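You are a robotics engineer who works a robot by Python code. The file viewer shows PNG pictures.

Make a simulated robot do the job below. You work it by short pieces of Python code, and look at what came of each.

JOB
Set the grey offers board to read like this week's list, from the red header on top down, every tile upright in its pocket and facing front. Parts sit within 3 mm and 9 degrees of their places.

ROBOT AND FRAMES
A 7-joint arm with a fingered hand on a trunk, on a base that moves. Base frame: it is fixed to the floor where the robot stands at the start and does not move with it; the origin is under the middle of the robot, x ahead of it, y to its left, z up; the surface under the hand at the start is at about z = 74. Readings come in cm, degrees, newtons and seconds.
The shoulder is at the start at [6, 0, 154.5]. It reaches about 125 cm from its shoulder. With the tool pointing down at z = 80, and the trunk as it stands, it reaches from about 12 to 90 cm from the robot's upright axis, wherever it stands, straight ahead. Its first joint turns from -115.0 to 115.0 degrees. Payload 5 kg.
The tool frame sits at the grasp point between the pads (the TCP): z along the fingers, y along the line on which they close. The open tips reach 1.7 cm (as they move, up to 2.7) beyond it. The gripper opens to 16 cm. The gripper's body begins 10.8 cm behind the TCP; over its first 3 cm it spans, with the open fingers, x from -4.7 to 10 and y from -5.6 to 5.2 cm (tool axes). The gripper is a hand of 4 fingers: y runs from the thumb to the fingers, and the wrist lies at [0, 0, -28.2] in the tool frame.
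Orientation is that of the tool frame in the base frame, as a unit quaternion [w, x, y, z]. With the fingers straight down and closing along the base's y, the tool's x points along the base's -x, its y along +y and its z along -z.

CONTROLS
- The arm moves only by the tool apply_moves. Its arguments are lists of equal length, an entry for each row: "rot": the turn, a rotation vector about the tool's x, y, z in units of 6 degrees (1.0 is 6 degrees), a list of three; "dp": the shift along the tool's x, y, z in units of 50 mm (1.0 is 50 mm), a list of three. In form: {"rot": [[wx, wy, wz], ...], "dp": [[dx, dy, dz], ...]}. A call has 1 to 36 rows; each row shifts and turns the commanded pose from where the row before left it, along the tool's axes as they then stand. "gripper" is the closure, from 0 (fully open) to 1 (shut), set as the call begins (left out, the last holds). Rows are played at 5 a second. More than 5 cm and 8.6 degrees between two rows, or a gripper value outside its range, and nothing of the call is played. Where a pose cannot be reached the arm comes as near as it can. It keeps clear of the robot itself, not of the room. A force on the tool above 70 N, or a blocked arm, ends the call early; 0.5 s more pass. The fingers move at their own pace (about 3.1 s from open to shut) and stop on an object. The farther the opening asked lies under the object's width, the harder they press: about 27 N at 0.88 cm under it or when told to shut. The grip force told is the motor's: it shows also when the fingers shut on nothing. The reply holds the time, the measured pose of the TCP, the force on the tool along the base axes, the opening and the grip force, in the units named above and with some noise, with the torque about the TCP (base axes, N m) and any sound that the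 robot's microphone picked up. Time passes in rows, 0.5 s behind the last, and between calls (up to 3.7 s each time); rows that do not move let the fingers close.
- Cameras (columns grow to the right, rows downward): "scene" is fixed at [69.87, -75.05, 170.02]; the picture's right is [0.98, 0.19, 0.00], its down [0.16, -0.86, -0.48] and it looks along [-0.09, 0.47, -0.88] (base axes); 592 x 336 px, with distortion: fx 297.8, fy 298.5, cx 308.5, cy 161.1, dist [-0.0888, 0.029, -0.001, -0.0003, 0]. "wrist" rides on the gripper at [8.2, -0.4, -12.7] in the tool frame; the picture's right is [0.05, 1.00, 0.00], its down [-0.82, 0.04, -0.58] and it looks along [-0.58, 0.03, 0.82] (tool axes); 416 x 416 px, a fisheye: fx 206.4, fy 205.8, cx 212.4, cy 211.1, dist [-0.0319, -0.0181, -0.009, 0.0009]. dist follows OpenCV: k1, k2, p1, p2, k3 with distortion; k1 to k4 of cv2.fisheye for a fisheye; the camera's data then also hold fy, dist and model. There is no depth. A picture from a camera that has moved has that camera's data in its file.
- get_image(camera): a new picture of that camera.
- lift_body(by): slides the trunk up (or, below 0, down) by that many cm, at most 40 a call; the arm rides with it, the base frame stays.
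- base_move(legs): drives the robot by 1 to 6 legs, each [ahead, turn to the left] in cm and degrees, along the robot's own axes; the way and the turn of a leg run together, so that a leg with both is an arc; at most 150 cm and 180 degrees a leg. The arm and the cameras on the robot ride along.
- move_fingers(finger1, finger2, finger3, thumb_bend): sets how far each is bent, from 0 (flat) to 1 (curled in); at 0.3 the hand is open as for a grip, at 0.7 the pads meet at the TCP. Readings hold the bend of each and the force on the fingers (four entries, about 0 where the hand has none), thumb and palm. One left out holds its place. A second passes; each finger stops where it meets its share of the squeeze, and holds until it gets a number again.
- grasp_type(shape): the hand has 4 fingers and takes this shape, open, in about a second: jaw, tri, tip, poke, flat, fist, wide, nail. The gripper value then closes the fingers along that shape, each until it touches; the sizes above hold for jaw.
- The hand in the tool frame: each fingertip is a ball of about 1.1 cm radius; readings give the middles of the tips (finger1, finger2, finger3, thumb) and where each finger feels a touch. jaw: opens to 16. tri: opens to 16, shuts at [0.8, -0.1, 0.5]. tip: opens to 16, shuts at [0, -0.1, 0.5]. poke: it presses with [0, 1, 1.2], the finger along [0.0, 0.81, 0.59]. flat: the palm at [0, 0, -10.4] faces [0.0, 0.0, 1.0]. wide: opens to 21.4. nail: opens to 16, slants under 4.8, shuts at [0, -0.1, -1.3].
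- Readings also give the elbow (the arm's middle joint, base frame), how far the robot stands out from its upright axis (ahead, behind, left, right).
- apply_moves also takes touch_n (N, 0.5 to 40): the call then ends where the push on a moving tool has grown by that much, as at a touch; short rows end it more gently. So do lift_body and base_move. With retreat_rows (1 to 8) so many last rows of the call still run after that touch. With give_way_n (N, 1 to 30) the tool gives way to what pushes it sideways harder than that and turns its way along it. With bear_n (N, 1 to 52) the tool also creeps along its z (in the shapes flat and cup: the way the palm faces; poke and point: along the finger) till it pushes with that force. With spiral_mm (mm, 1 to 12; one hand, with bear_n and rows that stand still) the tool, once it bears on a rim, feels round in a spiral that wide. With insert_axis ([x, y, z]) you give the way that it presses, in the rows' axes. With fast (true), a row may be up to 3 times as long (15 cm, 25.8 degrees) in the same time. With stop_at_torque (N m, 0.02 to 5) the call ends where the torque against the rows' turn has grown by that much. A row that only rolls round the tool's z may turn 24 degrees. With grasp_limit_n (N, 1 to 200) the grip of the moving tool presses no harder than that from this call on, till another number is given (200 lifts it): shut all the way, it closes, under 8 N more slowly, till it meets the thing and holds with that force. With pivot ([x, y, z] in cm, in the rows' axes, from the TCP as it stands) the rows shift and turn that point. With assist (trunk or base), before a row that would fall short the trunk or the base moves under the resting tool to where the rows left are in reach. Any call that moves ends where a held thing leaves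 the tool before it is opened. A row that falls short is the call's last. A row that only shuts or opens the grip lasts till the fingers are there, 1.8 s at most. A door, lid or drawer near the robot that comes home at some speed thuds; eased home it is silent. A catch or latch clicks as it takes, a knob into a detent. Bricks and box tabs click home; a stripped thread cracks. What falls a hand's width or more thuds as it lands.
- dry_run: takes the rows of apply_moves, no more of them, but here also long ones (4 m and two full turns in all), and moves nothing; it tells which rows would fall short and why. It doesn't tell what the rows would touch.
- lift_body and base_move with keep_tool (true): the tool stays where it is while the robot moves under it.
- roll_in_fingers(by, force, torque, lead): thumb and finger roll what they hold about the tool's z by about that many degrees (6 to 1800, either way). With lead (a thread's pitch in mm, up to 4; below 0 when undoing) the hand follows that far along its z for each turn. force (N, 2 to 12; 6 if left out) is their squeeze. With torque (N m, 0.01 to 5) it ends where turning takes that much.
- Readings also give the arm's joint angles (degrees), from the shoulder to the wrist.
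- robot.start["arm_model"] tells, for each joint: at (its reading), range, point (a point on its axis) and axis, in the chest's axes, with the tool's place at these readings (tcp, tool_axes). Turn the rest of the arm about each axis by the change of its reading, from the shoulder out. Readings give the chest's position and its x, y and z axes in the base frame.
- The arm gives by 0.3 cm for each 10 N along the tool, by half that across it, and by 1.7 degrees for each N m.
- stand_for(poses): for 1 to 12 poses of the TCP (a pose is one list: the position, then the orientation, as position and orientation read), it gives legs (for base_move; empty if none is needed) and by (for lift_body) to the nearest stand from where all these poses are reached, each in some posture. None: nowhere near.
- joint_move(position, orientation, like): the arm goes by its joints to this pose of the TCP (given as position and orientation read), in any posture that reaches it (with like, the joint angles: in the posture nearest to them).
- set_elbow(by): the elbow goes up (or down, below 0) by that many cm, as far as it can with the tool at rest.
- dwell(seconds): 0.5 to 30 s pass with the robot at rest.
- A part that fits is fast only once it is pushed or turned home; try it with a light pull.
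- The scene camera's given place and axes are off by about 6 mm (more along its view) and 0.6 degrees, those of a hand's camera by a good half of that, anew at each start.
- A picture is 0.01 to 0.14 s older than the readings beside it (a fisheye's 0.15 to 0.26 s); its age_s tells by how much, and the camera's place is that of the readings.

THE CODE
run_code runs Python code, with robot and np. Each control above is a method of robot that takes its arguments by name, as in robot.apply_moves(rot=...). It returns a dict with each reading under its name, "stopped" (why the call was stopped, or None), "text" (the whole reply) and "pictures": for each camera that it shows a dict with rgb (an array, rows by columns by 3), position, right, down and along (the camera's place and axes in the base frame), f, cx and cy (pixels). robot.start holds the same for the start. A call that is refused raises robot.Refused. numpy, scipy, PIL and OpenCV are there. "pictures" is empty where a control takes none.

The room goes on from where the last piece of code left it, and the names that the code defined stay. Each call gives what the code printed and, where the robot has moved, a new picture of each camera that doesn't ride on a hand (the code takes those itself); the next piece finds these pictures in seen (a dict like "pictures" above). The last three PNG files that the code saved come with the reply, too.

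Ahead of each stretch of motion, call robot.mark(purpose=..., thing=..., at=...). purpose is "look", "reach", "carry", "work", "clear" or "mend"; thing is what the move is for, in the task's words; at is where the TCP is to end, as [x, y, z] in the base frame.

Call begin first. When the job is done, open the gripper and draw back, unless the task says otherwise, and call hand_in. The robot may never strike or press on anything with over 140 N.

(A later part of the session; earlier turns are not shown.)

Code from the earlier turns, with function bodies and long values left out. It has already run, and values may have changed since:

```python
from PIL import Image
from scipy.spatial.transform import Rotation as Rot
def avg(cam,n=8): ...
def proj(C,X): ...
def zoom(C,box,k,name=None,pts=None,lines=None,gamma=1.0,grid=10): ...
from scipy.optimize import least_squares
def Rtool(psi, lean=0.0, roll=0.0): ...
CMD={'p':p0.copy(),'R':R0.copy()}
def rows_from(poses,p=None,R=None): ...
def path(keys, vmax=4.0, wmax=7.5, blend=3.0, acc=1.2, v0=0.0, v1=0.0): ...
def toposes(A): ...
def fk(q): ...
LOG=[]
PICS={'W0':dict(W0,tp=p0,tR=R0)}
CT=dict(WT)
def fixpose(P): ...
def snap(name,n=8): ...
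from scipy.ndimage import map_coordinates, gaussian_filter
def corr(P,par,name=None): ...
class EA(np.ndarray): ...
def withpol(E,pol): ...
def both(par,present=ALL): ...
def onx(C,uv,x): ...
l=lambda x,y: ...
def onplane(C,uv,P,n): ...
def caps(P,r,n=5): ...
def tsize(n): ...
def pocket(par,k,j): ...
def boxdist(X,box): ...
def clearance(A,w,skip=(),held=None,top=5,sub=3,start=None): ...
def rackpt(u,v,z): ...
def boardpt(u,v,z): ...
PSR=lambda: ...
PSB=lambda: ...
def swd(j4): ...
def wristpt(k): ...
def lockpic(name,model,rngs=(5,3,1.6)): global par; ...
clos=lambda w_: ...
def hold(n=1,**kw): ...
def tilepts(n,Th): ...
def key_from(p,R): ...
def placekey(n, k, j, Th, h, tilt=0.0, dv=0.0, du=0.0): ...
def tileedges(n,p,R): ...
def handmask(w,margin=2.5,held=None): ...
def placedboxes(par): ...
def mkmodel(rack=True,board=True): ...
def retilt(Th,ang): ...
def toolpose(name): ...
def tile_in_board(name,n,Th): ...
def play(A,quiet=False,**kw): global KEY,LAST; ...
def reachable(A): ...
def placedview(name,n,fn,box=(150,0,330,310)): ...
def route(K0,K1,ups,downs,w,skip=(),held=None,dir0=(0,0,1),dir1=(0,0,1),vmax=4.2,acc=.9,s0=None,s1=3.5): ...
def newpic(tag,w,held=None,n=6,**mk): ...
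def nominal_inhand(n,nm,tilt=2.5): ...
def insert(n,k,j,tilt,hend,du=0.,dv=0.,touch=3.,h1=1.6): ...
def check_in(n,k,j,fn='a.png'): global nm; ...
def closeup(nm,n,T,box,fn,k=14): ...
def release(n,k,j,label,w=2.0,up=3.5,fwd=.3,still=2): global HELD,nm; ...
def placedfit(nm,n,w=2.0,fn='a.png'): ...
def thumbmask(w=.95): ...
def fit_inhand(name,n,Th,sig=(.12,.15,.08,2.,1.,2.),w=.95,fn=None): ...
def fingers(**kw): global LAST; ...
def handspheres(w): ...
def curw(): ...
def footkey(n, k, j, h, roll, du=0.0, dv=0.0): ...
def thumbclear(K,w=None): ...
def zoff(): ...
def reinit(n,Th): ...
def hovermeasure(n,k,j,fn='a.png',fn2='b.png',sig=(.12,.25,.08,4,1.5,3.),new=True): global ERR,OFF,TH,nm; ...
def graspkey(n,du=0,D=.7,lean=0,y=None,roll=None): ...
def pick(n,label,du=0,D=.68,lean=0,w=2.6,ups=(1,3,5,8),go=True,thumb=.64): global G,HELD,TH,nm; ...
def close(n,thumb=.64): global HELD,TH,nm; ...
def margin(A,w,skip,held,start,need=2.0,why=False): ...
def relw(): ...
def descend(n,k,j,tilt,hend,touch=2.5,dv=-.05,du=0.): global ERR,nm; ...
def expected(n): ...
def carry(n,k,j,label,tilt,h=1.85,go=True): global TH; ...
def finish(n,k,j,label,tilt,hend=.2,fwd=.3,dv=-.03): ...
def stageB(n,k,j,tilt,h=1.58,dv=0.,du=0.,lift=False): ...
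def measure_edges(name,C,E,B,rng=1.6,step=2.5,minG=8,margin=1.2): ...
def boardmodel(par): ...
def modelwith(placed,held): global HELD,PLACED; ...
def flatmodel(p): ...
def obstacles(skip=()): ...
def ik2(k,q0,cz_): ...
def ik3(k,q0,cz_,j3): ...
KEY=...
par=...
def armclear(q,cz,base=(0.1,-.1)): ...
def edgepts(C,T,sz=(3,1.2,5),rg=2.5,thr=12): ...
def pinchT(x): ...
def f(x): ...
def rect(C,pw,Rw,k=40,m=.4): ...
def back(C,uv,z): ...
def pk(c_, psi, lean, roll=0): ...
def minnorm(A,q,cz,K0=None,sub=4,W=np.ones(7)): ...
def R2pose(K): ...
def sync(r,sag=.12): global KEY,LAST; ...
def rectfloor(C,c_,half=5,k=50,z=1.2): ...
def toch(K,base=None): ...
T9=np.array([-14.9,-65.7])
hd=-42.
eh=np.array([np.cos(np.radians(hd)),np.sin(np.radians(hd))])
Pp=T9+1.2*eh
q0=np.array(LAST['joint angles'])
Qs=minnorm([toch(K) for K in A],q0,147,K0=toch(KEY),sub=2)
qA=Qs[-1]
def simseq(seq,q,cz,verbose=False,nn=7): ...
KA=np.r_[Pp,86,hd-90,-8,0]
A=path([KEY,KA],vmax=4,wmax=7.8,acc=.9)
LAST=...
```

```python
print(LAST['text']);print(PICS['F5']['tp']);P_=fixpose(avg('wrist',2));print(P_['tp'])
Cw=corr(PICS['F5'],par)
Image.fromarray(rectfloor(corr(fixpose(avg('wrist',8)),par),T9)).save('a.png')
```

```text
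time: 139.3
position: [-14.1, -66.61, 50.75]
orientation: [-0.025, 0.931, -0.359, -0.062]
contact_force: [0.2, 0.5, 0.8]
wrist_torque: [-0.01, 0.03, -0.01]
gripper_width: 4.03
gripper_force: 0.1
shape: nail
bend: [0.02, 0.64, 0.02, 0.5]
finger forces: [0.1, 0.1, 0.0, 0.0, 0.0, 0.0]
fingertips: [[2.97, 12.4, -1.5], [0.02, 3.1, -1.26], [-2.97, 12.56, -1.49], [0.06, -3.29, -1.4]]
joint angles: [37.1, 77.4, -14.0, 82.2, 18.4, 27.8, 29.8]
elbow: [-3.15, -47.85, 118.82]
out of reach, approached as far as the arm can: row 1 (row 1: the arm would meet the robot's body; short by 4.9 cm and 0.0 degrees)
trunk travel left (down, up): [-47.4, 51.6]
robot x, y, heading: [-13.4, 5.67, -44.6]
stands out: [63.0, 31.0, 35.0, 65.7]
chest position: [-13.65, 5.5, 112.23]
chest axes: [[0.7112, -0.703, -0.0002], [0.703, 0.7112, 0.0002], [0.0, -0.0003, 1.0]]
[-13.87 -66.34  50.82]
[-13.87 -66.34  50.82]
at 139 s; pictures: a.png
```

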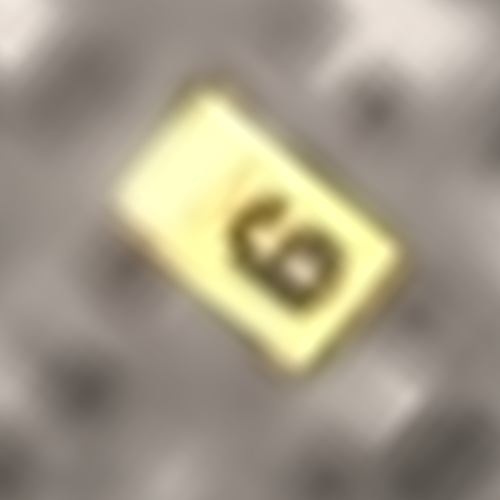

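```python
KEY=np.r_[Pp,50.9,hd-90,-8,0];CMD['p'],CMD['R']=toposes([KEY])[0]
Kp=np.r_[Pp,0,hd-90,-4,0]
print(robot.stand_for(poses=[R2pose(Kp)])['text'])
print(robot.stand_for(poses=[R2pose(K) for K in (Kp,np.r_[Pp,3.7,hd-90,80,0],np.r_[Pp,4.5,hd-180,0,0])])['text'])
for z in (40,30,20,10,1):
    rot,dp=rows_from(toposes([np.r_[Pp,z,hd-90,-4,0]]));print(z,robot.dry_run(rot=rot,dp=dp)['text'])
```

```text
legs: [[0.0, -90.0], [7.5, 0.0], [0.0, 90.0]]
by: -40.0
legs: [[0.0, -90.0], [15.0, 0.0], [0.0, 90.0]]
by: -40.0
40 every row is in reach
fingertips at the last pose, as now bent (base frame): [[-20.1, -77.9, 41.1], [-16.0, -68.9, 41.0], [-24.5, -73.9, 41.5], [-11.7, -64.2, 41.2]]
30 every row is in reach
fingertips at the last pose, as now bent (base frame): [[-20.1, -77.9, 31.1], [-16.0, -68.9, 31.0], [-24.5, -73.9, 31.5], [-11.7, -64.2, 31.2]]
20 would fall short: row 1 (row 1: the arm would meet the robot's body; short by 7.4 cm and 1.0 degrees; the last pose is in reach with the trunk moved by -10.0 cm; with assist the robot looks for a place from which the rows are in reach)
fingertips at the last pose, as now bent (base frame): [[-20.0, -77.9, 21.1], [-16.0, -68.9, 21.0], [-24.5, -73.9, 21.5], [-11.7, -64.2, 21.2]]
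10 would fall short: row 1 (row 1: the arm would meet the robot's body; short by 17.5 cm and 1.0 degrees; the last pose is in reach with the trunk moved by -20.0 cm; with assist the robot looks for a place from which the rows are in reach)
fingertips at the last pose, as now bent (base frame): [[-20.0, -77.9, 11.1], [-16.0, -68.9, 11.0], [-24.5, -73.9, 11.5], [-11.7, -64.2, 11.2]]
1 would fall short: row 1 (row 1: the arm would meet the robot's body; short by 26.5 cm and 2.0 degrees; the last pose is in reach with the trunk moved by -30.0 cm; with assist the robot looks for a place from which the rows are in reach)
fingertips at the last pose, as now bent (base frame): [[-20.0, -78.0, 2.1], [-16.0, -68.9, 2.0], [-24.5, -74.0, 2.5], [-11.7, -64.2, 2.2]]
at 139 s; pictures: scene
```

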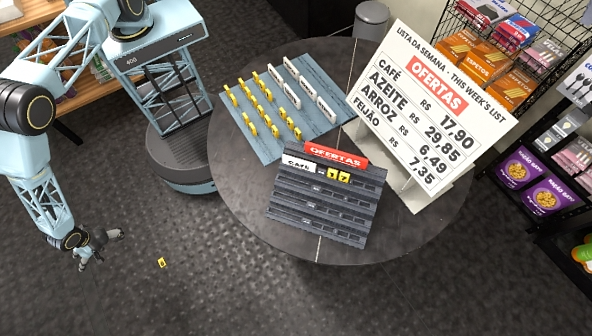

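```python
robot.mark(purpose='mend',thing='fallen 9',at=[float(Pp[0]),float(Pp[1]),9.])
r=robot.base_move(legs=[[0,-48]],keep_tool=True);sync(r);print(r['text'])
```

```text
t 146.8 None KEY [ -12.84  -66.52   50.8  -131.46   -8.13    0.11] base [-13.79, 5.51, -91.9] chest [-13.63, 5.5, 112.23] j [-12.6, 76.1, -10.5, 85.0, 11.7, 25.9, 38.2] F [0.8, -0.7, -0.6]
time: 146.8
position: [-12.84, -66.52, 50.68]
orientation: [-0.026, 0.933, -0.353, -0.066]
contact_force: [0.8, -0.7, -0.6]
wrist_torque: [0.02, 0.0, -0.01]
gripper_width: 4.03
gripper_force: 0.1
shape: nail
bend: [0.02, 0.64, 0.02, 0.5]
finger forces: [0.0, 0.0, 0.0, 0.0, 0.0, 0.0]
fingertips: [[2.97, 12.4, -1.5], [0.02, 3.1, -1.26], [-2.97, 12.56, -1.49], [0.06, -3.29, -1.4]]
joint angles: [-12.6, 76.1, -10.5, 85.0, 11.7, 25.9, 38.2]
elbow: [-5.27, -49.45, 119.91]
trunk travel left (down, up): [-47.7, 51.3]
robot x, y, heading: [-13.79, 5.51, -91.9]
stands out: [85.5, 31.0, 35.0, 35.0]
chest position: [-13.63, 5.5, 112.23]
chest axes: [[-0.0319, -0.9995, -0.0001], [0.9995, -0.0319, -0.0001], [0.0001, -0.0001, 1.0]]
at 147 s; pictures: scene
```

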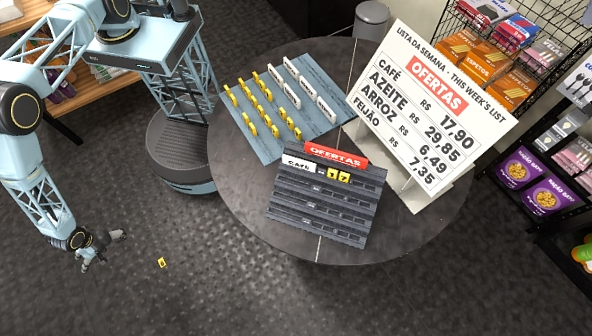

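```python
r=robot.lift_body(by=-40);sync(r);print(r['text'])
Pw=snap('F6',8);zoom(Pw,(0,0,416,416),2,'b.png',gamma=.8,grid=20)
```

```text
t 152.5 None KEY [ -12.82  -66.61   10.91 -131.46   -8.13    0.11] base [-13.79, 5.51, -91.9] chest [-13.64, 5.43, 72.21] j [-12.5, 76.1, -10.5, 84.9, 11.6, 25.9, 38.3] F [0.2, 0.9, 0.3]
time: 152.5
position: [-12.82, -66.61, 10.79]
orientation: [-0.026, 0.933, -0.353, -0.066]
contact_force: [0.2, 0.9, 0.3]
wrist_torque: [-0.02, 0.0, -0.02]
gripper_width: 4.03
gripper_force: 0.1
shape: nail
bend: [0.02, 0.64, 0.02, 0.5]
finger forces: [0.0, 0.1, 0.0, 0.0, 0.1, 0.0]
fingertips: [[2.97, 12.4, -1.5], [0.02, 3.1, -1.26], [-2.97, 12.56, -1.49], [0.06, -3.29, -1.4]]
joint angles: [-12.5, 76.1, -10.5, 84.9, 11.6, 25.9, 38.3]
elbow: [-5.39, -49.01, 80.07]
trunk travel left (down, up): [-7.7, 91.3]
robot x, y, heading: [-13.79, 5.51, -91.9]
stands out: [85.5, 31.0, 35.0, 35.0]
chest position: [-13.64, 5.43, 72.21]
chest axes: [[-0.0316, -0.9995, -0.0001], [0.9995, -0.0316, -0.0001], [0.0001, -0.0001, 1.0]]
at 152 s; pictures: scene, b.png
```

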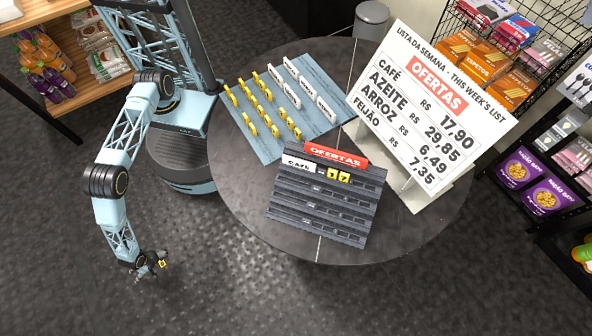

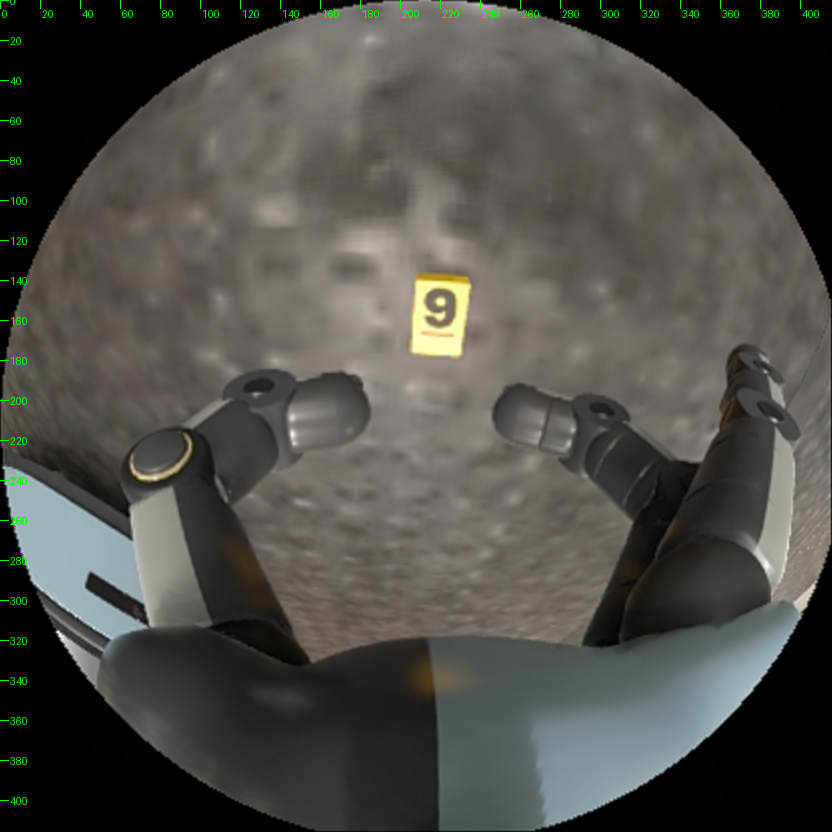

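```python
def boxfit(C,posef,x0,sig,chan=None,rgs=(4,2.5,1.5),faces=None,ok=None,fn=None,thr=12):
    # silhouette fit of a digit tile; posef(x)->(top centre,R) with R=[width,face normal,down]
    im=C['rgb'];F=im[...,0]*.6+im[...,1]*.4-im[...,2] if chan is None else chan(im);lo=np.array([-1.5,-.6,0]);hi=np.array([1.5,.6,5.]);x=np.array(x0,float)
    F=im[...,0]*.5+im[...,1]*.5 if chan is None else F
    for rg in rgs:
        p,R=posef(x);cl=(C['position']-p)@R;Q=[];Dn=[]
        for ax in range(3):
            a1,a2=[i for i in range(3) if i!=ax]
            for s1 in (0,1):
                for s2 in (0,1):
                    v1=cl[a1]>hi[a1] if s1 else cl[a1]<lo[a1];v2=cl[a2]>hi[a2] if s2 else cl[a2]<lo[a2]
                    if v1==v2: continue
                    m_=int(max(4,(hi-lo)[ax]*3))
                    for t in (np.arange(m_)+1)/(m_+1):
                        q=np.zeros(3);q[ax]=lo[ax]+t*(hi-lo)[ax];q[a1]=hi[a1] if s1 else lo[a1];q[a2]=hi[a2] if s2 else lo[a2];Q.append(q);Dn.append(np.eye(3)[ax])
        Q=np.array(Q);Dn=np.array(Dn);uv=proj(C,p+Q@R.T);tg=proj(C,p+(Q+.01*Dn)@R.T)-uv;tg/=np.linalg.norm(tg,axis=1,keepdims=True);nr=np.stack([-tg[:,1],tg[:,0]],1)
        nr*=np.sign(((proj(C,p+R@[0,0,2.5])-uv)*nr).sum(1))[:,None];good=np.ones(len(Q),bool) if ok is None else ok(Q,uv)
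        ss=np.arange(-rg-.5,rg+.51,.1);Z=uv[:,None]+nr[:,None]*ss[None,:,None];pr=map_coordinates(F,[Z[...,1],Z[...,0]],order=3);g=pr[:,10:]-pr[:,:-10];sm=ss[5:-5];j=np.zeros(len(Q),int)
        for i in range(len(Q)):
            pk_=[k for k in range(1,len(sm)-1) if g[i,k]>=g[i,k-1] and g[i,k]>g[i,k+1] and g[i,k]>max(thr,.4*g[i].max())]
            if pk_: j[i]=pk_[0]
            else: good[i]=False
        q=(uv+nr*(sm[j]+.15)[:,None])[good];Qo=Q[good];no=nr[good]
        def f(x):
            p,R=posef(x);r_=((proj(C,p+Qo@R.T)-q)*no).sum(1)/(.3*rg);return np.r_[np.sign(r_)*np.sqrt(np.log1p(r_**2)),(x-x0)/np.array(sig)]
        s=least_squares(f,x);x=s.x
    print('boxfit n',len(q),'rms',round(float(np.sqrt(np.mean(s.fun[:-len(x)]**2))*.3*rg),2),x,'sd',np.sqrt(np.diag(np.linalg.inv(s.jac.T@s.jac))))
    if fn:
        Et,_=tileedges('9a',*posef(x));uv=proj(C,Et.reshape(-1,3));box=(int(uv[:,0].min())-15,int(uv[:,1].min())-15,int(uv[:,0].max())+15,int(uv[:,1].max())+15)
        zoom(C,box,min(12,850/(box[3]-box[1])),fn,lines=[[tuple(u_) for u_ in proj(C,e[0]+(e[1]-e[0])*np.linspace(0,1,6)[:,None])] for e in Et],pts=q)
    return x
def flatpose(x):
    e_=np.array([np.cos(np.radians(x[2])),np.sin(np.radians(x[2])),0]);R=np.array([np.cross([0,0,1],-e_),[0,0,1],-e_]).T
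    return np.array([x[0],x[1],x[3]+.6])+2.5*e_,R
Cw=corr(PICS['F6'],par)
xf=boxfit(Cw,flatpose,[-14.8,-65.4,-40,0],[1,1,5,.3],rgs=(6,3,1.5),fn='a.png')
print(PICS['F6']['tp'],toolpose('F6')[0],LAST['position'],key_from(*toolpose('F6')))
```

```text
boxfit n 53 rms 0.24 [-15.07 -65.25 -42.6   -0.45] sd [0.04 0.03 0.38 0.1 ]
[-12.76 -66.38  10.8 ] [-12.76 -66.38  10.8 ] [-12.82, -66.61, 10.79] [ -12.76  -66.38   10.8  -131.56   -8.02    0.32]
at 152 s; pictures: a.png
```

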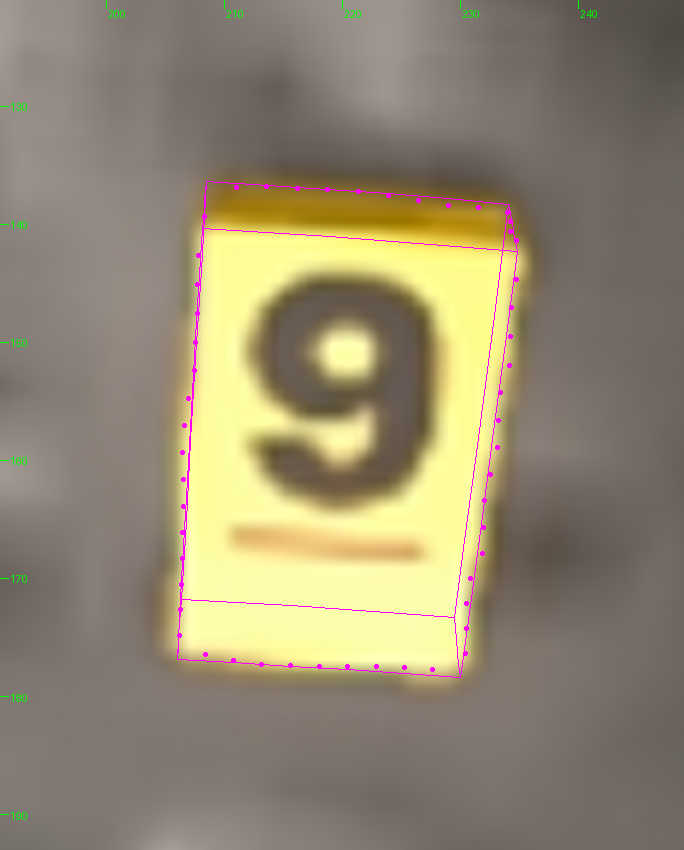

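```python
xf=boxfit(Cw,flatpose,[xf[0],xf[1],xf[2],-.05],[1,1,5,.02],rgs=(2,1.5))
def pkn(c_,psi,lean,roll=0): return np.r_[np.array(c_)-Rtool(psi,lean,roll)@[0,.05,-1.3],psi,lean,roll]
hd=xf[2];eh=np.array([np.cos(np.radians(hd)),np.sin(np.radians(hd))]);Pp=xf[:2]+1.35*eh
OFFF=KEY-key_from(*toolpose('F6'));print(OFFF)
KP=pkn([*Pp,1.25],hd-90,-8,-1)+OFFF
KPh=KP+[0,0,.6,0,0,0]
A=path([KEY,KP+[0,0,4,0,0,0],KPh],vmax=2.5,acc=.7,blend=2);print(len(A),KP)
for ps,S2 in ((hd-90,Pp),(-115,Pp+[5,0]),(-100,Pp+[10,0]),(-150,Pp+[0,-6])):
    seq=[KP,KP+[0,0,3,0,0,0],pkn([*S2,7],ps,77,-3),pkn([*S2,3.9],ps,77,-3)]
    rot,dp=rows_from(toposes(seq));print(ps,robot.dry_run(rot=rot,dp=dp)['text'].split('\n')[0])
    o_=simseq([KEY]+seq,np.array(LAST['joint angles']),72.2);print('   ',np.round(o_[-1]),np.round(fk(o_[-1])[2][3]+[0,0,72.2]))
```

```text
boxfit n 53 rms 0.32 [-14.94 -65.34 -42.55  -0.06] sd [0.02 0.02 0.41 0.02]
[-0.06 -0.23  0.11  0.11 -0.12 -0.21]
8 [ -14.12  -66.34    0.08 -132.45   -8.12   -1.21]
-132.55200059640163 every row is in reach
    [ 81. 144.  70.  77. -41.  32. -26.] [ 14. -27.  31.]
-115 would fall short: row 3 (row 3: the arm would meet the robot's body; short by 4.4 cm and 53.0 degrees; another posture of the arm reaches the last pose; with assist the robot looks for a place from which the rows are in reach)
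    [ 65. 136.  70.  67. -29.  44. -33.] [ 24. -29.  35.]
-100 every row is in reach
    [ 50. 131.  70.  57. -22.  56. -37.] [ 33. -25.  38.]
-150 every row is in reach
    [ 83. 157.  79.  78. -62.  19. -12.] [ 12. -18.  26.]
at 152 s; pictures: scene
```

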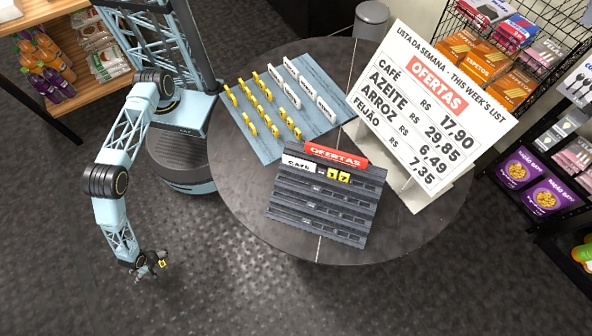

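```python
robot.mark(purpose='mend',thing='fallen 9',at=KP[:3].tolist())
r=play(A);print(r.get('touch'))
Pw=snap('F7',8);Cw=corr(Pw,par);tp,tR=toolpose('F7')
def notfinger(Q,uv): return ~((Q[:,2]>.1)&(Q[:,2]<2.6)&(abs(Q[:,0])>1.4))
x2=boxfit(Cw,flatpose,[xf[0],xf[1],xf[2],-.05],[1,1,5,.15],rgs=(4,2,1.5),fn='a.png')
p_,R_=flatpose(x2);print('tile top-end face point in tool',tR.T@(p_+R_@[0,.6,1.15]-tp),np.degrees(Rot.from_matrix(tR.T@R_).as_euler('xyz')))
zoom(Pw,(110,120,330,300),4.2,'b.png',gamma=.8,grid=20)
```

```text
t 154.6   p [-14.07, -66.48, 0.51] err [ 0.05 -0.14 -0.17] F [-1.0, 0.7, -0.4] w 4.03 ff [0.1, 0.0, 0.1, 0.0, 0.1, 0.1]
   j [-11.8, 87.2, -10.8, 75.8, 12.5, 23.2, 39.7] tips [[2.97, 12.4, -1.5], [0.02, 3.1, -1.26], [-2.97, 12.56, -1.49], [0.06, -3.29, -1.4]] 
None
numpy/_core/fromnumeric.py:3860: RuntimeWarning: Mean of empty slice.
  return _methods._mean(a, axis=axis, dtype=dtype,
numpy/_core/_methods.py:144: RuntimeWarning: invalid value encountered in scalar divide
  ret = ret.dtype.type(ret / rcount)
boxfit n 0 rms nan [-14.94 -65.34 -42.55  -0.05] sd [1.   1.   5.   0.15]
tile top-end face point in tool [-0.06  0.07 -0.61] [-81.91  -0.82  90.  ]
at 155 s; pictures: scene, a.png, b.png
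```

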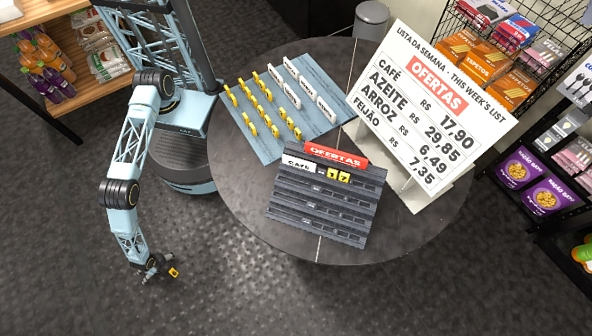

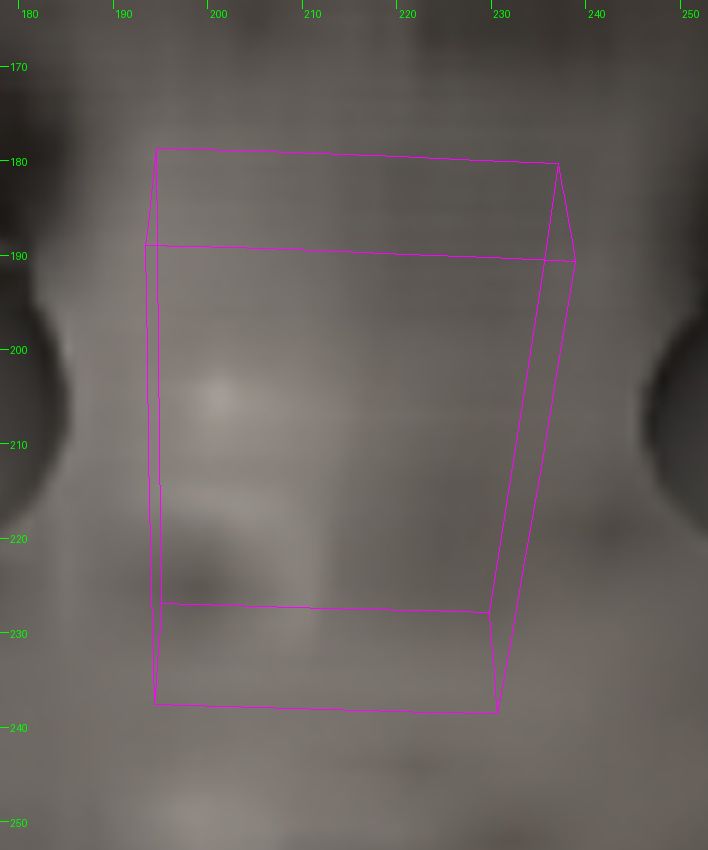

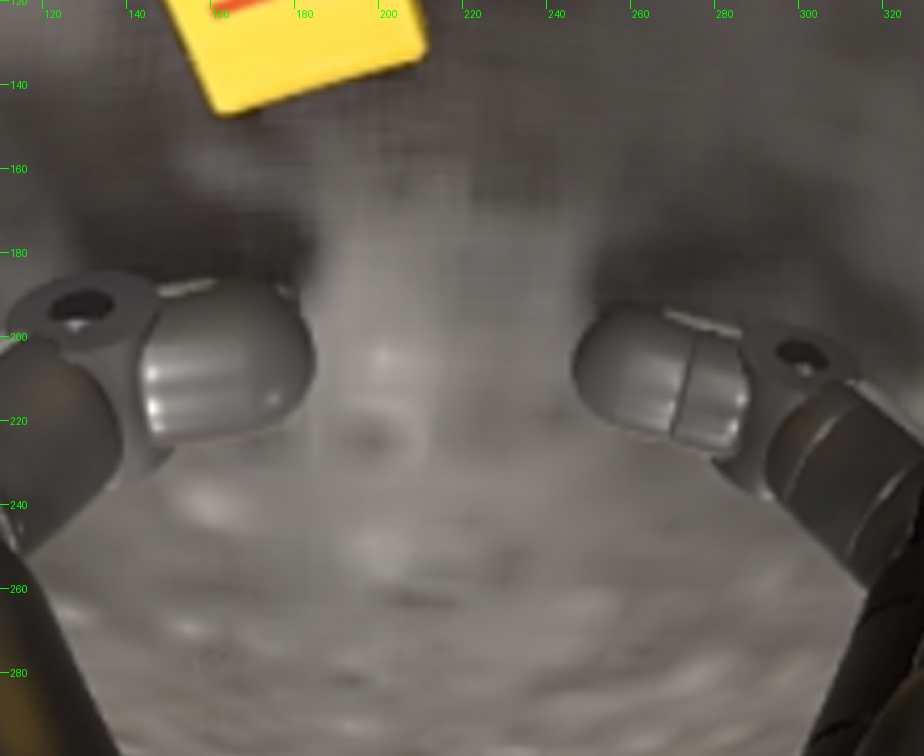

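```python
print(LAST['text'])
Pw=snap('F8',8);Cw=corr(Pw,par)
zoom(Pw,(0,0,416,416),2.2,'b.png',gamma=.8,grid=20)
Ps=avg('scene',10);S_=corr(Ps,par);zoom(S_,(110,215,200,305),9,'a.png',gamma=.7)
```

```text
time: 154.6
position: [-14.07, -66.48, 0.51]
orientation: [-0.017, 0.93, -0.361, -0.069]
contact_force: [-1.0, 0.7, -0.4]
wrist_torque: [0.01, 0.02, 0.01]
gripper_width: 4.03
gripper_force: 0.2
shape: nail
bend: [0.02, 0.64, 0.02, 0.5]
finger forces: [0.1, 0.0, 0.1, 0.0, 0.1, 0.1]
fingertips: [[2.97, 12.4, -1.5], [0.02, 3.1, -1.26], [-2.97, 12.56, -1.49], [0.06, -3.29, -1.4]]
joint angles: [-11.8, 87.2, -10.8, 75.8, 12.5, 23.2, 39.7]
elbow: [-5.59, -49.76, 70.08]
joints allow a turn about the tool's z of: [140.0, -260.0]
trunk travel left (down, up): [-7.7, 91.3]
robot x, y, heading: [-13.79, 5.51, -91.9]
stands out: [85.2, 31.0, 35.0, 35.0]
chest position: [-13.64, 5.43, 72.21]
chest axes: [[-0.0316, -0.9995, -0.0001], [0.9995, -0.0316, -0.0001], [0.0001, -0.0001, 1.0]]
at 155 s; pictures: b.png, a.png
```

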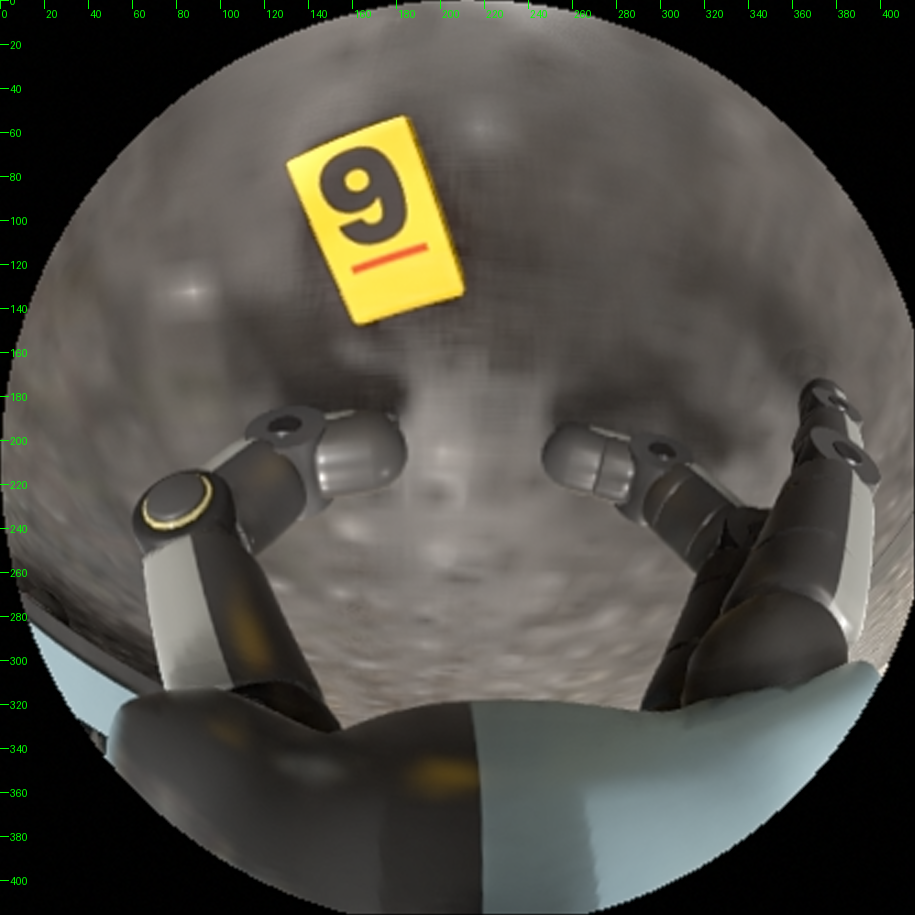

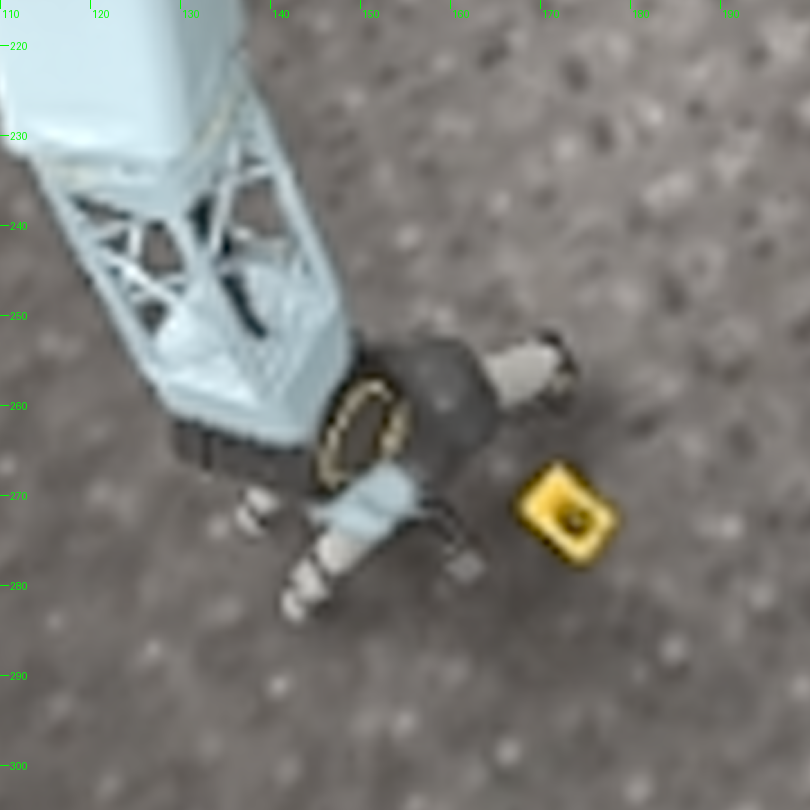

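```python
tp,tR=toolpose('F8')
c4=np.array([back(Cw,np.array(u_),1.2) for u_ in ([130.5,73.5],[184,52.5],[211,133],[162,147.5])]);print(c4,c4.mean(0))
d_=(c4[0]+c4[1]-c4[2]-c4[3])/2;x0=[*c4.mean(0),np.degrees(np.arctan2(d_[1],d_[0])),0]
xf=boxfit(Cw,flatpose,x0,[1,1,5,.3],rgs=(4,2,1.5),fn='a.png')
print('in tool',tR.T@(np.r_[xf[:2],.6]-tp))
for y in (-1.7,-2.0,-2.3): print(y,proj(corr(CT,par),np.array([[.87,y,-.33],[-.87,y,-.33]])))
zoom(Pw,(135,170,300,240),7,'b.png',gamma=.6,grid=10)
```

```text
[[ 21.73 -76.3 ]
 [ 12.89 -82.92]
 [ 20.97 -94.29]
 [ 57.5  -78.23]] [ 28.27 -82.93]
boxfit n 1 rms 0.01 [ 28.45 -82.99 163.23   0.05] sd [0.7  0.97 4.98 0.23]
in tool [ 42.14 -16.19  -6.28]
-1.7 [[190.06 188.25]
 [190.33 209.22]]
-2.0 [[185.68 188.1 ]
 [186.23 209.06]]
-2.3 [[181.33 187.97]
 [182.14 208.9 ]]
at 155 s; pictures: a.png, b.png
```

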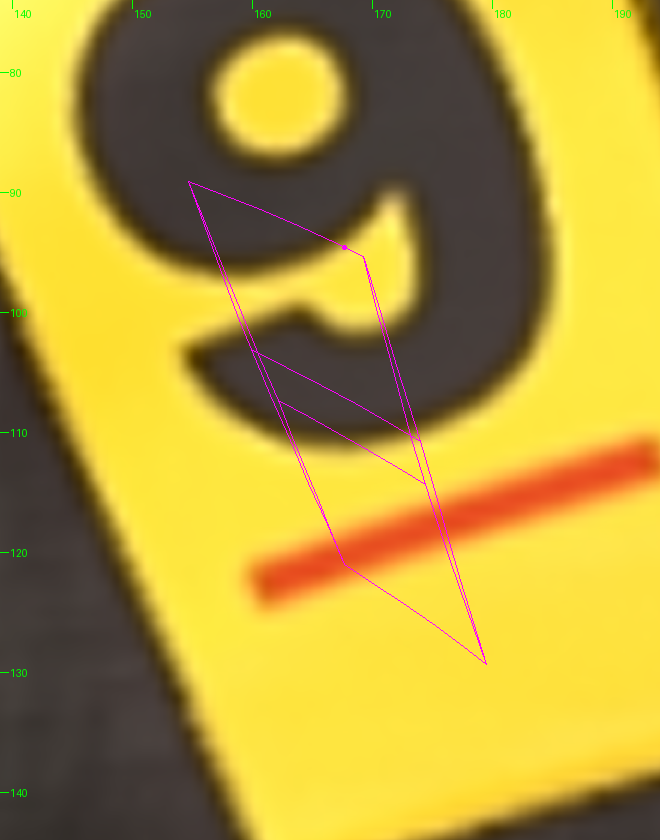

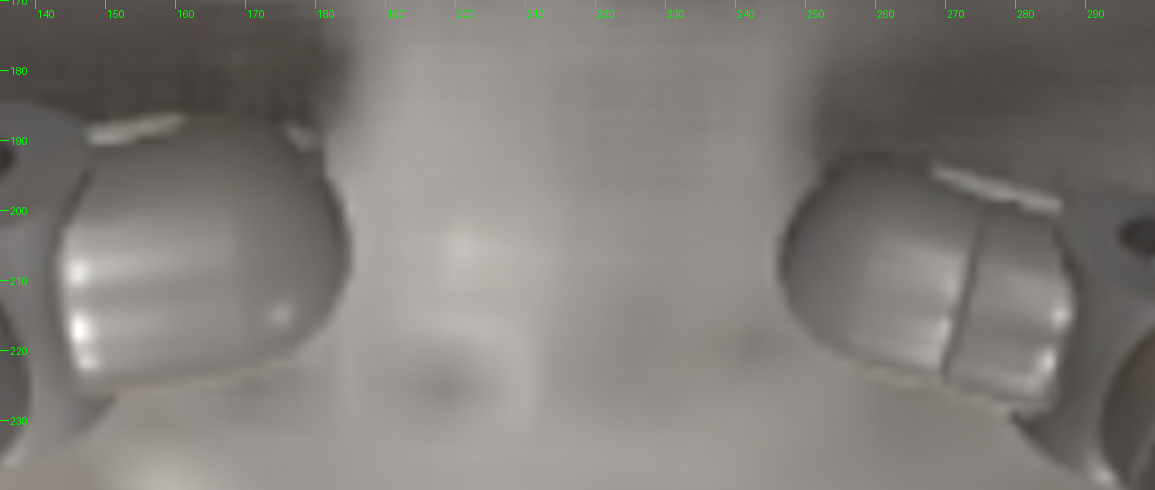

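```python
def back(C,uv,z,x0=None):
    x0=(C['position']+C['along']*(z-C['position'][2])/min(C['along'][2],-.3))[:2] if x0 is None else x0
    s=least_squares(lambda x:proj(C,np.array([x[0],x[1],z]))-uv,x0);return s.x
c4=np.array([back(Cw,np.array(u_),1.2) for u_ in ([130.5,73.5],[184,52.5],[211,133],[162,147.5])]);print(c4,c4.mean(0),np.linalg.norm(c4-np.roll(c4,1,0),axis=1))
d_=(c4[0]+c4[1]-c4[2]-c4[3])/2;x0=[*c4.mean(0),np.degrees(np.arctan2(d_[1],d_[0])),0]
xf=boxfit(Cw,flatpose,x0,[1,1,5,.3],rgs=(4,2,1.5),fn='a.png')
print('in tool',tR.T@(np.r_[xf[:2],.6]-tp))
```

```text
[[ -4.16 -68.65]
 [ -5.38 -71.33]
 [ -9.8  -69.34]
 [ -8.62 -66.64]] [ -6.99 -68.99] [4.88 2.95 4.86 2.95]
boxfit n 56 rms 0.36 [ -7.   -68.86 -24.12  -0.27] sd [0.01 0.01 0.23 0.02]
in tool [ 6.83 -2.7  -1.07]
at 155 s; pictures: a.png
```

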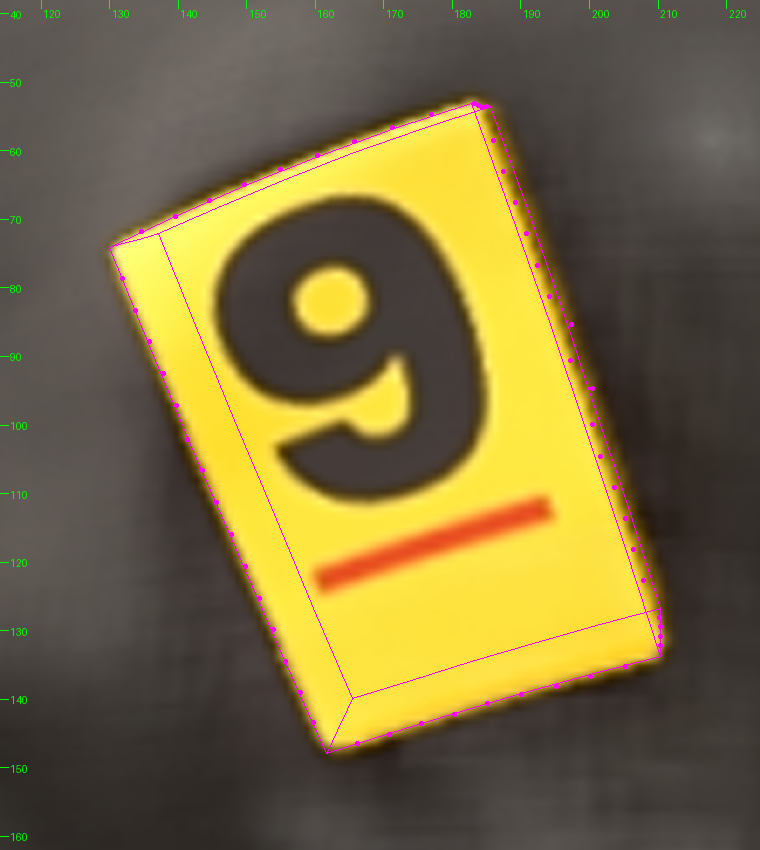

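```python
hd=xf[2];eh=np.array([np.cos(np.radians(hd)),np.sin(np.radians(hd))]);Pp=xf[:2]+1.3*eh
OFFF=KEY-key_from(*toolpose('F8'));print(OFFF)
KP=pkn([*Pp,1.25],hd-90,-8,-1)+OFFF
KPh=KP+[0,0,2.3,0,0,0]
A=path([KEY,KEY+(KPh-KEY)*[.15,.15,1.3,.1,0,0],KPh],vmax=2.2,wmax=6,acc=.6,blend=2);print(len(A),KP)
if reachable(A):
    robot.mark(purpose='mend',thing='fallen 9',at=KP[:3].tolist())
    r=play(A,gripper=clos(4.6))
    Pw=snap('F9',8);Cw=corr(Pw,par);tp,tR=toolpose('F9')
    x2=boxfit(Cw,flatpose,xf,[1,1,5,.1],rgs=(4,2,1.5),fn='a.png')
    p_,R_=flatpose(x2);print('pinch point on face in tool',tR.T@(p_+R_@[0,.6,1.2]-tp),np.degrees(Rot.from_matrix(tR.T@R_).as_euler('xyz')))
    zoom(Pw,(110,120,330,300),4.2,'b.png',gamma=.8,grid=20)
```

```text
[-0.19 -0.15  0.14 -0.   -0.03 -0.4 ]
8 [  -6.16  -69.45    0.1  -114.12   -8.03   -1.4 ]
t 156.7   p [-6.31, -69.32, 2.23] err [-0.15  0.13 -0.17] F [-0.4, -0.2, -0.2] w 4.72 ff [0.0, 0.1, 0.1, 0.1, 0.0, 0.0]
   j [-17.6, 86.4, -9.8, 72.9, 6.7, 24.9, 32.9] tips [[2.97, 12.4, -1.5], [-0.02, 3.28, -1.21], [-2.97, 12.56, -1.49], [0.01, -3.49, -1.34]] 
boxfit n 42 rms 0.25 [ -6.68 -69.05 -22.51  -0.11] sd [0.03 0.01 0.32 0.05]
pinch point on face in tool [ 0.93 -0.1   1.13] [-82.01  -0.81  88.2 ]
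at 157 s; pictures: scene, a.png, b.png
```

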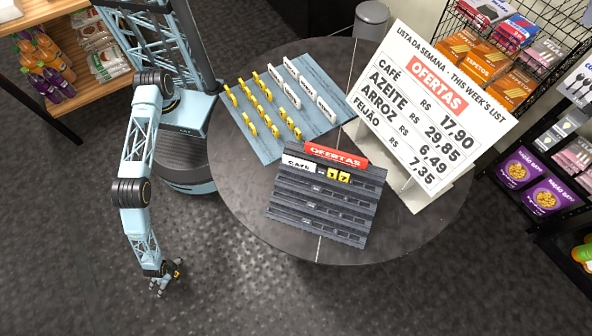

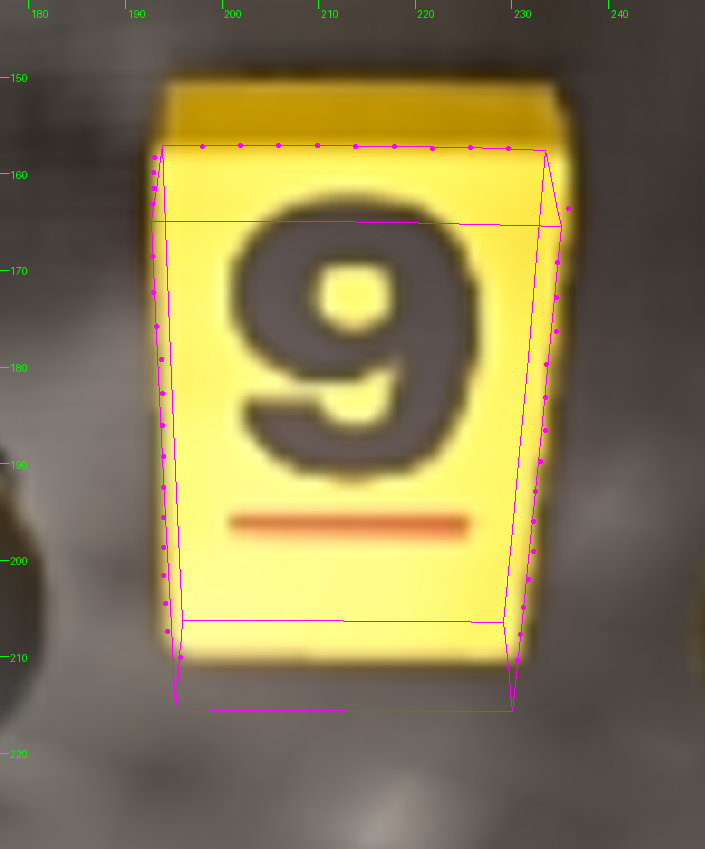

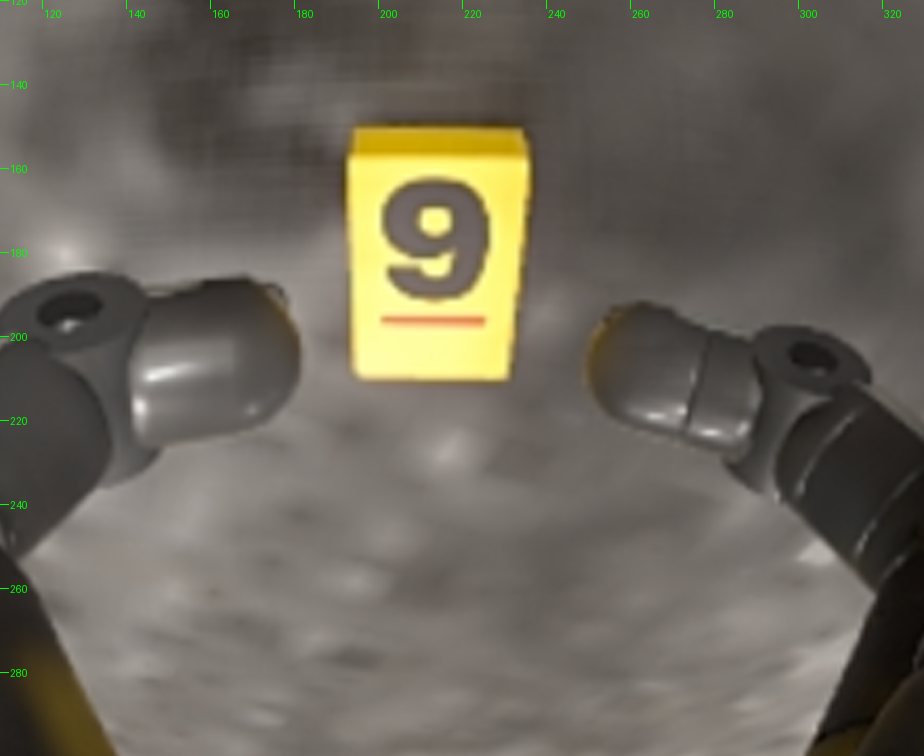

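```python
c4=np.array([back(Cw,np.array(u_),1.2) for u_ in ([192.5,157.5],[236,158],[231.3,210.3],[194,210.3])]);print(c4,c4.mean(0),np.linalg.norm(c4-np.roll(c4,1,0),axis=1))
x2=boxfit(Cw,flatpose,[*c4.mean(0),-23,0],[1,1,5,.3],rgs=(3,2,1.5),fn='a.png')
P2=snap('F10',8);x3=boxfit(corr(P2,par),flatpose,x2,[1,1,5,.3],rgs=(2,1.5))
print(PICS['F8']['tp'],PICS['F9']['tp'],PICS['F8']['age_s'] if 'age_s' in PICS['F8'] else '')
S2=corr(avg('scene',10),par);uv=proj(S2,np.r_[x2[:2],1.2]);print(uv,proj(S_,np.r_[xf[:2],1.2]))
I=Image.new('RGB',(1200,600));I.paste(zoom(S_,(155,255,195,295),15,None,gamma=.7),(0,0));I.paste(zoom(S2,(155,255,195,295),15,None,gamma=.7),(600,0));I.save('b.png')
```

```text
[[ -3.19 -68.89]
 [ -4.33 -71.65]
 [ -8.9  -69.8 ]
 [ -7.73 -66.92]] [ -6.04 -69.32] [4.95 2.99 4.93 3.11]
boxfit n 56 rms 0.28 [ -6.19 -69.26 -23.12  -0.2 ] sd [0.03 0.01 0.3  0.04]
boxfit n 56 rms 0.29 [ -6.19 -69.27 -23.1   -0.19] sd [0.03 0.01 0.3  0.04]
[-13.92 -66.19   0.54] [ -6.2  -69.31   2.35] 0.201
[173.23 272.69] [172.15 271.62]
at 157 s; pictures: a.png, b.png
```

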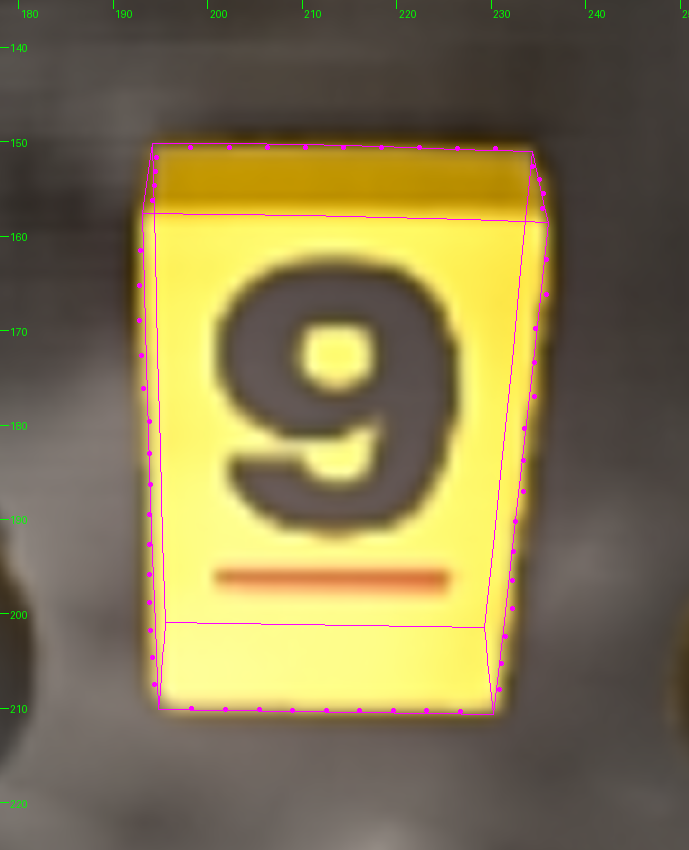

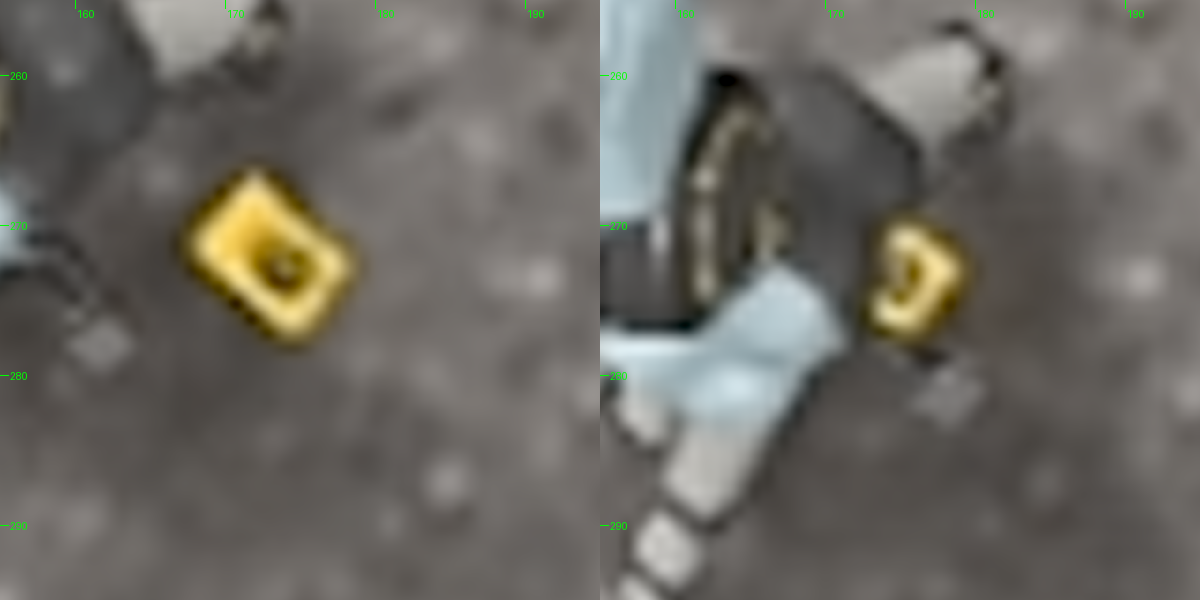

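```python
a_=rectfloor(corr(PICS['F8'],par),np.array([-7,-69.]),half=14,k=22,z=-.2);b_=rectfloor(corr(PICS['F9'],par),np.array([-7,-69.]),half=14,k=22,z=-.2)
def enh(a): 
    g=a.astype(float).mean(-1);g=g-gaussian_filter(g,40);return np.clip(128+6*gaussian_filter(g,2),0,255).astype(np.uint8)
Image.fromarray(np.concatenate([enh(a_),enh(b_)],1)).save('a.png')
np.set_printoptions(linewidth=220)
for P_ in (S_,S2):
    print(np.round(P_['rgb'][266:281,170:183,0]).astype(int))
```

```text
[[ 54  54  57  48  47  54  60  68  74  80  88  89  90]
 [ 51  69 147  68  42  50  65  73  76  79  84  86  88]
 [ 64 188 236 174  73  51  69  79  79  78  82  86  89]
 [163 242 239 233 154  70  71  88  86  83  85  88  88]
 [234 244 222 213 222 173  92  90  88  88  90  89  85]
 [246 226 183 146 161 203 172 118  80  84  89  87  82]
 [236 220 138 107 107 100 180 213 122  83  84  84  82]
 [216 244 134  65 107  99 149 222 148  82  83  86  86]
 [ 88 207 201  88  54  95 178 162  93  81  84  88  88]
 [ 47  51 186 220 161 189 214 113  78  82  83  85  82]
 [ 50  44  51 168 231 225 146  81  75  79  80  79  76]
 [ 47  44  44  58 131 134  86  72  74  82  80  78  77]
 [ 47  43  45  48  52  56  65  74  79  87  88  82  83]
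 [ 48  45  46  49  55  59  64  72  81  93  92  85  86]
 [ 47  46  48  51  56  60  61  65  74  86  81  78  84]]
[[ 50  51  47  44  42  39  29  61  57  44  45  46  50]
 [ 42  44  45  46  47  41  32  50  48  57  49  44  46]
 [ 36  42  42  46  50  44  34  44  56  51  48  43  48]
 [ 36  40  39  39  43  41  45  66  60  55  53  50  51]
 [ 40  42  36  32  47  90  88  67  61  56  55  50  49]
 [ 45  46  40  31  76 192 204 118  61  54  57  54  50]
 [ 50  50  42  34  81 136 159 219 146  70  55  54  51]
 [ 54  54  42  35  68 120  92 215 224 104  54  54  53]
 [ 59  52  40  37  67 108 114 208 151  75  54  56  53]
 [ 92  43  36  58 143  99 171 174  70  48  54  54  52]
 [116  50  31  50 191 224 187 101  48  46  52  51  48]
 [128  78  34  34  53 105 102  56  46  43  51  52  49]
 [122  89  38  47  63  54  39  39  51  53  52  54  54]
 [ 62  42  42  45  51  65  35  20  38  70  66  58  58]
 [ 35  41  44  49  48  49  51  56  97  79  64  54  59]]
at 157 s; pictures: a.png
```

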